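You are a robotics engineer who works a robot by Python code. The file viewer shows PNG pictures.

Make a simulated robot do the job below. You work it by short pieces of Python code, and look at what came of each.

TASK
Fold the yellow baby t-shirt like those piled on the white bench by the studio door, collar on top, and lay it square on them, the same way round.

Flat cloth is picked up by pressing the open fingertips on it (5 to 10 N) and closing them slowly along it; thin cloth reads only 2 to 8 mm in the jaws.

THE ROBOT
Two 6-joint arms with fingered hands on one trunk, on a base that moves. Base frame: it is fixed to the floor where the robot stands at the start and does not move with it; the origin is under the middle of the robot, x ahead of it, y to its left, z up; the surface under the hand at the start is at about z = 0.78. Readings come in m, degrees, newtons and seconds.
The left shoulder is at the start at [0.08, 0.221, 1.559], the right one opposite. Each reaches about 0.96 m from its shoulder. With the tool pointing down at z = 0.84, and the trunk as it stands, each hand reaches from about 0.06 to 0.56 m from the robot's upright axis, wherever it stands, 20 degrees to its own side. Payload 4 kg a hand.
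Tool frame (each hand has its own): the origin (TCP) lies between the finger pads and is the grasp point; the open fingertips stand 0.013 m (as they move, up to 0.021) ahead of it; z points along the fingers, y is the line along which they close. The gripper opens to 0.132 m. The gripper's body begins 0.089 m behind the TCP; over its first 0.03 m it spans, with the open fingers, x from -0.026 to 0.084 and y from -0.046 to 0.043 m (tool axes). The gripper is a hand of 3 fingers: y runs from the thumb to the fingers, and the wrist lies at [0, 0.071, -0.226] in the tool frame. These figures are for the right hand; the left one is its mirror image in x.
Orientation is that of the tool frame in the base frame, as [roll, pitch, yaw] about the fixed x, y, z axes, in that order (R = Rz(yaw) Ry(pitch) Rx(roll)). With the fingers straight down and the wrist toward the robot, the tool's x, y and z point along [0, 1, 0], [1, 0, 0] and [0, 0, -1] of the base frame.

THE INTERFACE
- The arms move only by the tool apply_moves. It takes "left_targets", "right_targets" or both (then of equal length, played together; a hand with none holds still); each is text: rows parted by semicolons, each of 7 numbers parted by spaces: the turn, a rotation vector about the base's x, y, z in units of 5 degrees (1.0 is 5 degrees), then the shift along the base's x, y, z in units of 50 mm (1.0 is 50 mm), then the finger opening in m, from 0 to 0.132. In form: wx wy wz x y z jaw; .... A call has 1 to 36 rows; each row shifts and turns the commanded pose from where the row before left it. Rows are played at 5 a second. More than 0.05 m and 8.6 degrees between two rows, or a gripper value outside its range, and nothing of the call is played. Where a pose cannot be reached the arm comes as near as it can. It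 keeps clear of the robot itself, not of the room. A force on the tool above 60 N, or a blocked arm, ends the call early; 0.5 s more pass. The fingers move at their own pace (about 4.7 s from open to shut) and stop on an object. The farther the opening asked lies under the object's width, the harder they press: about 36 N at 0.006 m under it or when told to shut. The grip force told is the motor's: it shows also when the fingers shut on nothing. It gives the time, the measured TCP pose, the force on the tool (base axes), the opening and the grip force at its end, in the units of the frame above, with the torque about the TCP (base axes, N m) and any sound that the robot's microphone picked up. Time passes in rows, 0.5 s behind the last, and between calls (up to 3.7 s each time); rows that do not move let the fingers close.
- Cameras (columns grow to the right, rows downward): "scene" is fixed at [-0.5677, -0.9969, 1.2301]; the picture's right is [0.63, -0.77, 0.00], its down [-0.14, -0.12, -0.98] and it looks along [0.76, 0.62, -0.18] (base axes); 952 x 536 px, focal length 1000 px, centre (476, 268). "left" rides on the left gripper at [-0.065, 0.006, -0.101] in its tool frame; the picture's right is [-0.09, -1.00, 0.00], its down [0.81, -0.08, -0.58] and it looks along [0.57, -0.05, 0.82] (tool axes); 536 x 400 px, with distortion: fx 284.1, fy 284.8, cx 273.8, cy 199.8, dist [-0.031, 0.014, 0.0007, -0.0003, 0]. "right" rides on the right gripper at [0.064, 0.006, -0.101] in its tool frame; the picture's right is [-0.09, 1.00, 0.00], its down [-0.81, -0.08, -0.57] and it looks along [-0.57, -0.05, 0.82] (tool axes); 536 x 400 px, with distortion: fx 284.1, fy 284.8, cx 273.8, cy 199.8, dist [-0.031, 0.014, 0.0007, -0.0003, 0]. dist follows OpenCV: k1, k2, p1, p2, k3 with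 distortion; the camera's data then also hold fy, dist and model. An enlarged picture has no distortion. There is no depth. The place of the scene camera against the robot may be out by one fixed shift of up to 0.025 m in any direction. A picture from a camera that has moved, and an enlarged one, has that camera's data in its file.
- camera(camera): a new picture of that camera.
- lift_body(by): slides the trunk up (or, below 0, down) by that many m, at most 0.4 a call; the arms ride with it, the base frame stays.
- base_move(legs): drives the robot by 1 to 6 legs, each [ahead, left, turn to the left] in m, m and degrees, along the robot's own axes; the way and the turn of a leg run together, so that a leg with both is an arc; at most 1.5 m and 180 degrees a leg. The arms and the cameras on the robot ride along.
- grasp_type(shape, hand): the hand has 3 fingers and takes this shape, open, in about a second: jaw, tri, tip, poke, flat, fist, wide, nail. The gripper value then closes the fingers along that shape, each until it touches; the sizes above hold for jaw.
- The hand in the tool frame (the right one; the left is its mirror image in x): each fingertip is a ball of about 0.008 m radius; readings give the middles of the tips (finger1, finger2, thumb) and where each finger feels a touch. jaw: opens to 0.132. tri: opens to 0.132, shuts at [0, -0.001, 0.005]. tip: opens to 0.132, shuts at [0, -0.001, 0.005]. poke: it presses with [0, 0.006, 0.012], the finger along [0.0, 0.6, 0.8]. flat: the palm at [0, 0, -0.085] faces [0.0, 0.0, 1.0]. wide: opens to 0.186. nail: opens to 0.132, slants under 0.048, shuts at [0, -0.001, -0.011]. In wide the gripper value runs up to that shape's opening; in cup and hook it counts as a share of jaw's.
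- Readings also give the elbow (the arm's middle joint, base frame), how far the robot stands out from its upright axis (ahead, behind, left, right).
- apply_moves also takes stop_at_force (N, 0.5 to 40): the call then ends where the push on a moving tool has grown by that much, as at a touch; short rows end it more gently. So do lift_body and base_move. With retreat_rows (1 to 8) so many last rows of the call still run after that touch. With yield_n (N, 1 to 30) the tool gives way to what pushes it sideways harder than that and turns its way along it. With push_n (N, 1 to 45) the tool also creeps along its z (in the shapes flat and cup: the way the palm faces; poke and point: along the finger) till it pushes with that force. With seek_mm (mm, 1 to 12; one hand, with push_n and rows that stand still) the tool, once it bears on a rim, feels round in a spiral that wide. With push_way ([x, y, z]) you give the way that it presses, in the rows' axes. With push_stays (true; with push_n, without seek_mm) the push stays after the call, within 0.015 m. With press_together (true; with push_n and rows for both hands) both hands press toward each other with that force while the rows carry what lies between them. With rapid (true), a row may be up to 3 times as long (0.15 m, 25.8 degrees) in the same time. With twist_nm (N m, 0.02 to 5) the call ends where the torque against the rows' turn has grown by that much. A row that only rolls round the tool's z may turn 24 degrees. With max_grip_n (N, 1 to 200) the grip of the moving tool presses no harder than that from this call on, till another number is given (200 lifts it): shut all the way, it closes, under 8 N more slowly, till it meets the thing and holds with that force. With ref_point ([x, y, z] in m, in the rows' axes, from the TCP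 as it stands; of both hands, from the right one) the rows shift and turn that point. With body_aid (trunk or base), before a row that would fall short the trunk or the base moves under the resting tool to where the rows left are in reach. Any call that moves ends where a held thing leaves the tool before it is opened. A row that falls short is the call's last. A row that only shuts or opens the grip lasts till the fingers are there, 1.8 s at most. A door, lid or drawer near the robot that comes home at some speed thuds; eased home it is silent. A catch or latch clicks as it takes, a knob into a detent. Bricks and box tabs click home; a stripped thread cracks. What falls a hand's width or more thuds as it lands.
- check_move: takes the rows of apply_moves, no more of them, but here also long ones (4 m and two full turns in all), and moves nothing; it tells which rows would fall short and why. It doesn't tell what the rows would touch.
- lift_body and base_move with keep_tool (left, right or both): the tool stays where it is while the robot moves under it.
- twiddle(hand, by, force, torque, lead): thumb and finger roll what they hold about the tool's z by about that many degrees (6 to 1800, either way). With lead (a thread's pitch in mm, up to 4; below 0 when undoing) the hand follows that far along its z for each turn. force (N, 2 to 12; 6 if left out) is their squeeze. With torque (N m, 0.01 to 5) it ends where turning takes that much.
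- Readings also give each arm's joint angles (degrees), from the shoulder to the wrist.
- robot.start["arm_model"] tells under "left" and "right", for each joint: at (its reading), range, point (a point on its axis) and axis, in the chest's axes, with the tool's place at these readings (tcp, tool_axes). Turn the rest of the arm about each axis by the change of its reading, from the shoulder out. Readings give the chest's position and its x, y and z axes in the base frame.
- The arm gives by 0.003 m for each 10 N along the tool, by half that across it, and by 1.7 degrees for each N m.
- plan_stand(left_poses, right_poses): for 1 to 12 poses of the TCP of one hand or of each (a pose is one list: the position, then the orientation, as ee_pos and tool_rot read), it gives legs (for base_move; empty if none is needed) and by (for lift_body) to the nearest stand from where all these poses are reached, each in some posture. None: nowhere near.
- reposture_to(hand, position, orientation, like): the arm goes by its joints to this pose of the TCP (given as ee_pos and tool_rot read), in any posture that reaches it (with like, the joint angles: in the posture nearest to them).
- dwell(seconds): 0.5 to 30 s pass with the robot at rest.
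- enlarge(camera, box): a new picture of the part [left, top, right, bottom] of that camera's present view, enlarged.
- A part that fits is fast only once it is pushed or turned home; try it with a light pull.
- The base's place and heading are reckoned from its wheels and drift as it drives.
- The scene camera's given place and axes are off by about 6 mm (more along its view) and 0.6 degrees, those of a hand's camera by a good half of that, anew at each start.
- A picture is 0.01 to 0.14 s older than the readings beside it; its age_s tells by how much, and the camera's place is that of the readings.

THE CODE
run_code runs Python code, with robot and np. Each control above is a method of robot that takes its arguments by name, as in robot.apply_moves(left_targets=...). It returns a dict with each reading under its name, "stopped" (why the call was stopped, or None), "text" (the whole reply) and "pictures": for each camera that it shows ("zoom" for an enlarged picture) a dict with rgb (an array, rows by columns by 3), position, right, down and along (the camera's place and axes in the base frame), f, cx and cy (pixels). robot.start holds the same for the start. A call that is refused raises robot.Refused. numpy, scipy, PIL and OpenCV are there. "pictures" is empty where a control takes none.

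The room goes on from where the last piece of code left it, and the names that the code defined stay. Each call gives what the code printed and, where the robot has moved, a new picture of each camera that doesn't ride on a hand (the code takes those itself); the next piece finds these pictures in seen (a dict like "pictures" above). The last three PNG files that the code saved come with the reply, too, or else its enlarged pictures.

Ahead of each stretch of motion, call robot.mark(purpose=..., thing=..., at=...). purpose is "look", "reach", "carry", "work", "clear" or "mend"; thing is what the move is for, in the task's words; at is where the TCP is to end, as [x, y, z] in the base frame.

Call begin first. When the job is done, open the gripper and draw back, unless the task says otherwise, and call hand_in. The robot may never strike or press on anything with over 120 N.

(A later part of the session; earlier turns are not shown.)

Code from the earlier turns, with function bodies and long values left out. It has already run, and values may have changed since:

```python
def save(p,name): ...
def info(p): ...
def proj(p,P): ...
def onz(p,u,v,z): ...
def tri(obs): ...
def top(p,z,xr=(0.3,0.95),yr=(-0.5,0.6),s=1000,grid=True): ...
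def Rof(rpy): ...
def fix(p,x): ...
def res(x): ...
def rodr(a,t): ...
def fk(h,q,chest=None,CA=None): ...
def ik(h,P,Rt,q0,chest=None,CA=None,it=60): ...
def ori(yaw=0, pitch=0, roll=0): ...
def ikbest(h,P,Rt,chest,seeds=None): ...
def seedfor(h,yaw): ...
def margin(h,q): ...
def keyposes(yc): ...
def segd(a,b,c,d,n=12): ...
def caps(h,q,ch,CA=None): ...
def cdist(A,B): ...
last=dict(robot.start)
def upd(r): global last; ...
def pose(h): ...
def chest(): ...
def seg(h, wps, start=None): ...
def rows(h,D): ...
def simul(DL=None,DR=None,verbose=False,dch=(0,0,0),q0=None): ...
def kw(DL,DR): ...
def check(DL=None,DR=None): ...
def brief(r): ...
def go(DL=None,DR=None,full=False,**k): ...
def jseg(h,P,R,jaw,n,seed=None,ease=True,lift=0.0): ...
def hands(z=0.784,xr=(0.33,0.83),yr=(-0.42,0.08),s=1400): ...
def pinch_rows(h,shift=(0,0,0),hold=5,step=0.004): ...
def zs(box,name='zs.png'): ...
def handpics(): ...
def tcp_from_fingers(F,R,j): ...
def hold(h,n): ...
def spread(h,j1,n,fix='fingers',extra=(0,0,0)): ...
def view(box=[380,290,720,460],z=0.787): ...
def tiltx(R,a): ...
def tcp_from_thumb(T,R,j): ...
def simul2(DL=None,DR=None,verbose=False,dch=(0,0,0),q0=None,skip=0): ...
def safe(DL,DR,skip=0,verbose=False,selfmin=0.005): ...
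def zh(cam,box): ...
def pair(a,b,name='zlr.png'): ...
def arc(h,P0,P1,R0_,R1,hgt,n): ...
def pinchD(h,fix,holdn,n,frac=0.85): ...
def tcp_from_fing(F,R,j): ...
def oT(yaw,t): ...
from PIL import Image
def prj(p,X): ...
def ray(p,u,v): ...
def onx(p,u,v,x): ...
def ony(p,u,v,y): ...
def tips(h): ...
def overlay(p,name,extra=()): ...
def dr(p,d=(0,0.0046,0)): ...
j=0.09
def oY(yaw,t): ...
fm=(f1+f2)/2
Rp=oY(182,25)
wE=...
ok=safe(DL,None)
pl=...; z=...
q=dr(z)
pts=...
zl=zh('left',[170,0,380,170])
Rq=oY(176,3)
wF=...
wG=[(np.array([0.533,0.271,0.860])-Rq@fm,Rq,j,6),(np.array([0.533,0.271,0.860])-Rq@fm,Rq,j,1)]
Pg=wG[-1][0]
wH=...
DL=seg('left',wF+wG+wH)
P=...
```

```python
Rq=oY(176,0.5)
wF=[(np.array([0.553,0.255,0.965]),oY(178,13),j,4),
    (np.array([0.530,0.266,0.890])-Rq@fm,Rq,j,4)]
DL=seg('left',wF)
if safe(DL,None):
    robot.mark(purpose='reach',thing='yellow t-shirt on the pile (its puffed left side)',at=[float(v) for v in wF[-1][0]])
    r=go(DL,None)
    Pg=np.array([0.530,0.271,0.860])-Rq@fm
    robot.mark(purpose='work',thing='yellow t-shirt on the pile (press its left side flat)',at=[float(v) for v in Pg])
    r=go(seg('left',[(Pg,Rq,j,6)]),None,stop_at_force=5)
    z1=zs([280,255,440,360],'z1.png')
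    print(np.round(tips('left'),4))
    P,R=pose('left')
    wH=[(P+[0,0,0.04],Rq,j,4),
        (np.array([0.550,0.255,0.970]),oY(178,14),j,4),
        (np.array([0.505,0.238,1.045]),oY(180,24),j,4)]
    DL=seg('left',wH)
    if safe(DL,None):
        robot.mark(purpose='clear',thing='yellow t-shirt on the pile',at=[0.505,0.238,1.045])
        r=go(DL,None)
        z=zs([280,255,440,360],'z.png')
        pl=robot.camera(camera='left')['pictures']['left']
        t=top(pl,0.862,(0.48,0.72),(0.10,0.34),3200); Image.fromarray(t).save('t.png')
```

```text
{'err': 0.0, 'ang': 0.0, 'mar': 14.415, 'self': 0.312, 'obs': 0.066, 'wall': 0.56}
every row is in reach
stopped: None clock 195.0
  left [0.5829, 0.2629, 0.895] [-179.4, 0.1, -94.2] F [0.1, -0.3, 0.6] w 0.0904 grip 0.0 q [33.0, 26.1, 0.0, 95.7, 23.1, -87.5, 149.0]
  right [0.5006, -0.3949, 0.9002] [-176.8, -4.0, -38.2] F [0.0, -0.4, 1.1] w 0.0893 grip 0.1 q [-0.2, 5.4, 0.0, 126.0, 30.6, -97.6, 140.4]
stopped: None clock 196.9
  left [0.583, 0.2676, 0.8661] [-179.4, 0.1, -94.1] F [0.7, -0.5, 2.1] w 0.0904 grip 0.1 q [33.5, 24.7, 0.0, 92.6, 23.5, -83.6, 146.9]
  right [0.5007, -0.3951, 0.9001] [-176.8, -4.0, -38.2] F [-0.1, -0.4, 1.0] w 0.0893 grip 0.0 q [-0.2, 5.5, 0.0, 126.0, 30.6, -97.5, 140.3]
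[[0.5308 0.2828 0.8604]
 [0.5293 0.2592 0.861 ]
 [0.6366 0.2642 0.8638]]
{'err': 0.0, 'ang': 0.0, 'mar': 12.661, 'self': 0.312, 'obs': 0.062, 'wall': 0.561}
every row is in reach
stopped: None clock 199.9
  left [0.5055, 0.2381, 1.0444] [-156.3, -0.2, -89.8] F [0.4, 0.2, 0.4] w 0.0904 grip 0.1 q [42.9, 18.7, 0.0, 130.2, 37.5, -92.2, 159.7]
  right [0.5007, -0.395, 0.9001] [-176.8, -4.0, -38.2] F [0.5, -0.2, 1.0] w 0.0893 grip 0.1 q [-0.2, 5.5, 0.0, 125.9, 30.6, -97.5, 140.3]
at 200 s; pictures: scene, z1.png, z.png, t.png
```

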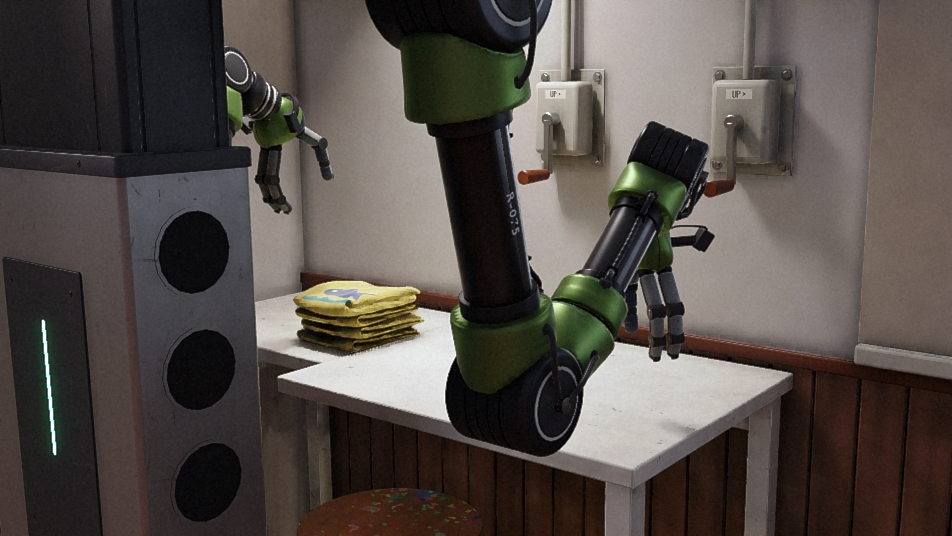

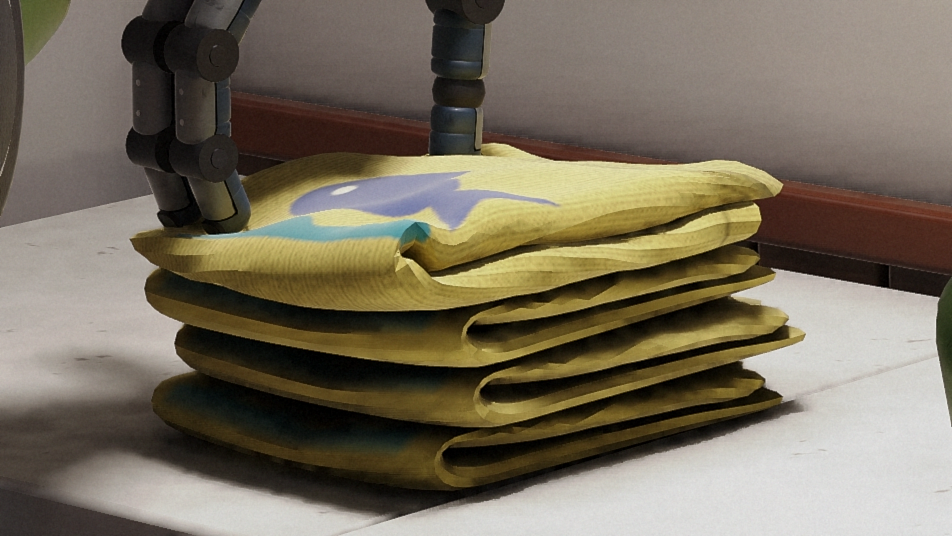

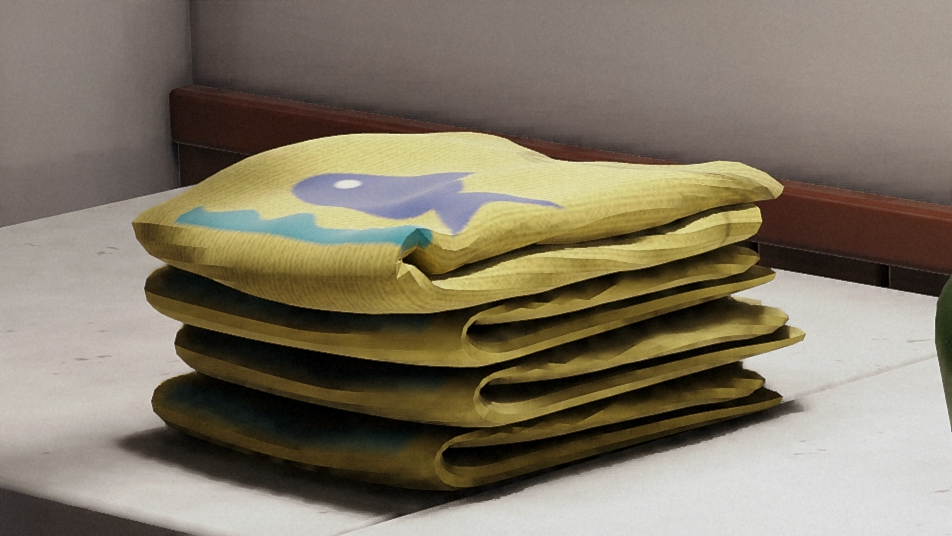

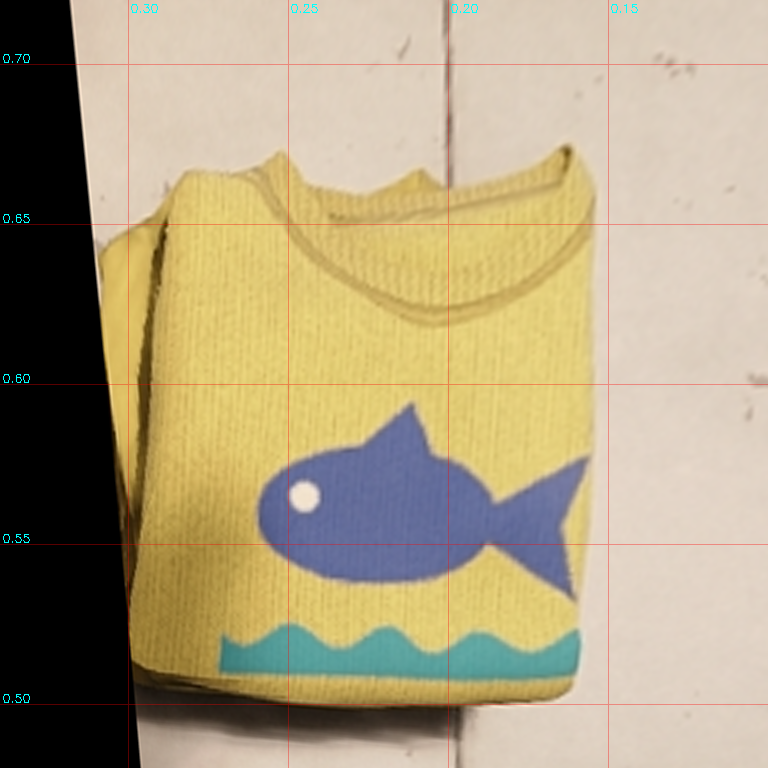

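```python
s0=robot.start['pictures']['scene']['rgb']; s1=robot.camera(camera='scene')['pictures']['scene']['rgb']
Image.fromarray(np.vstack([s0,s1])).save('cmp.png')
q=dr(z)
for (u,v) in ((250,157),(330,135),(400,133),(470,132)):
    print((u,v),np.round(ony(q,u,v,0.275),3))
print(last['left_gripper_width'],last['right_gripper_width'],last['left_ee_pos'],last['right_ee_pos'])
```

```text
(250, 157) [0.558 0.275 0.871]
(330, 135) [0.594 0.275 0.873]
(400, 133) [0.626 0.275 0.869]
(470, 132) [0.66  0.275 0.864]
0.0904 0.0893 [0.5055, 0.2381, 1.0444] [0.5007, -0.395, 0.9001]
at 200 s; pictures: cmp.png
```

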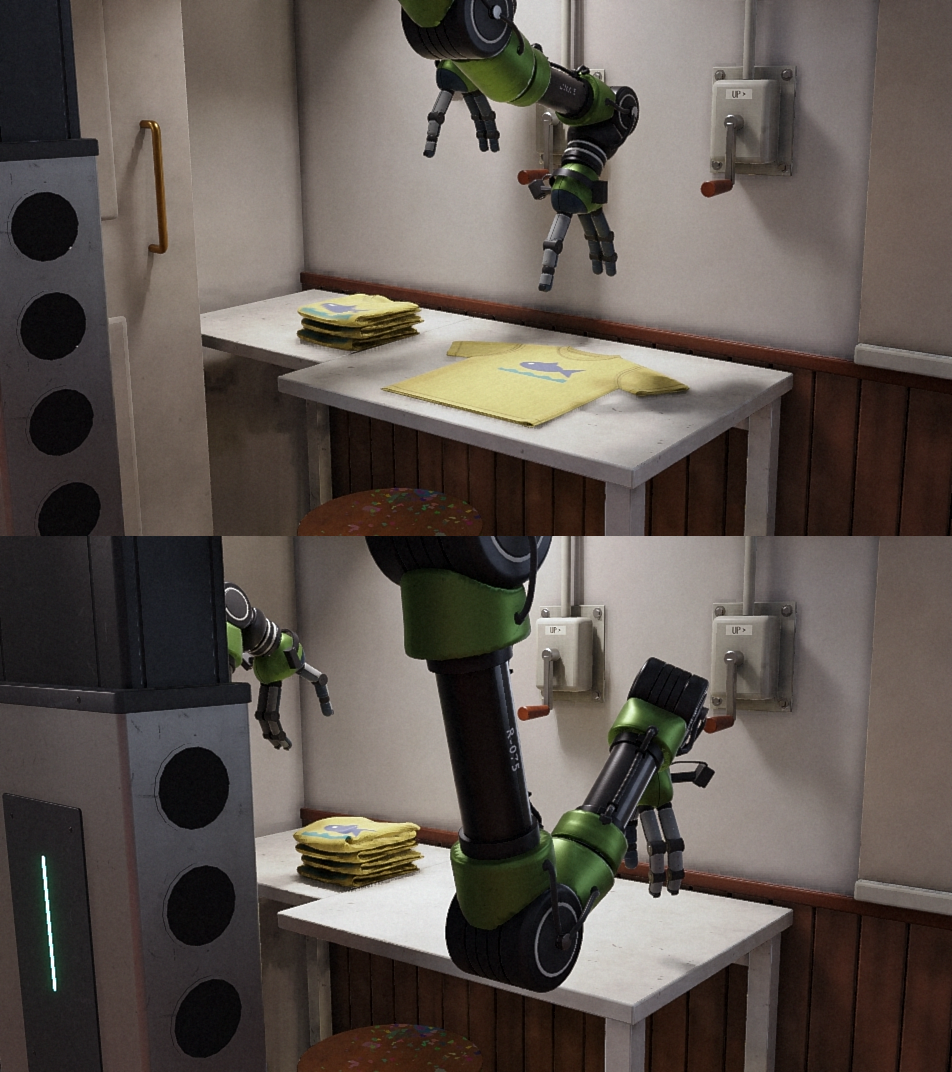

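Request:
hand_in()

```text
Handed in.
```

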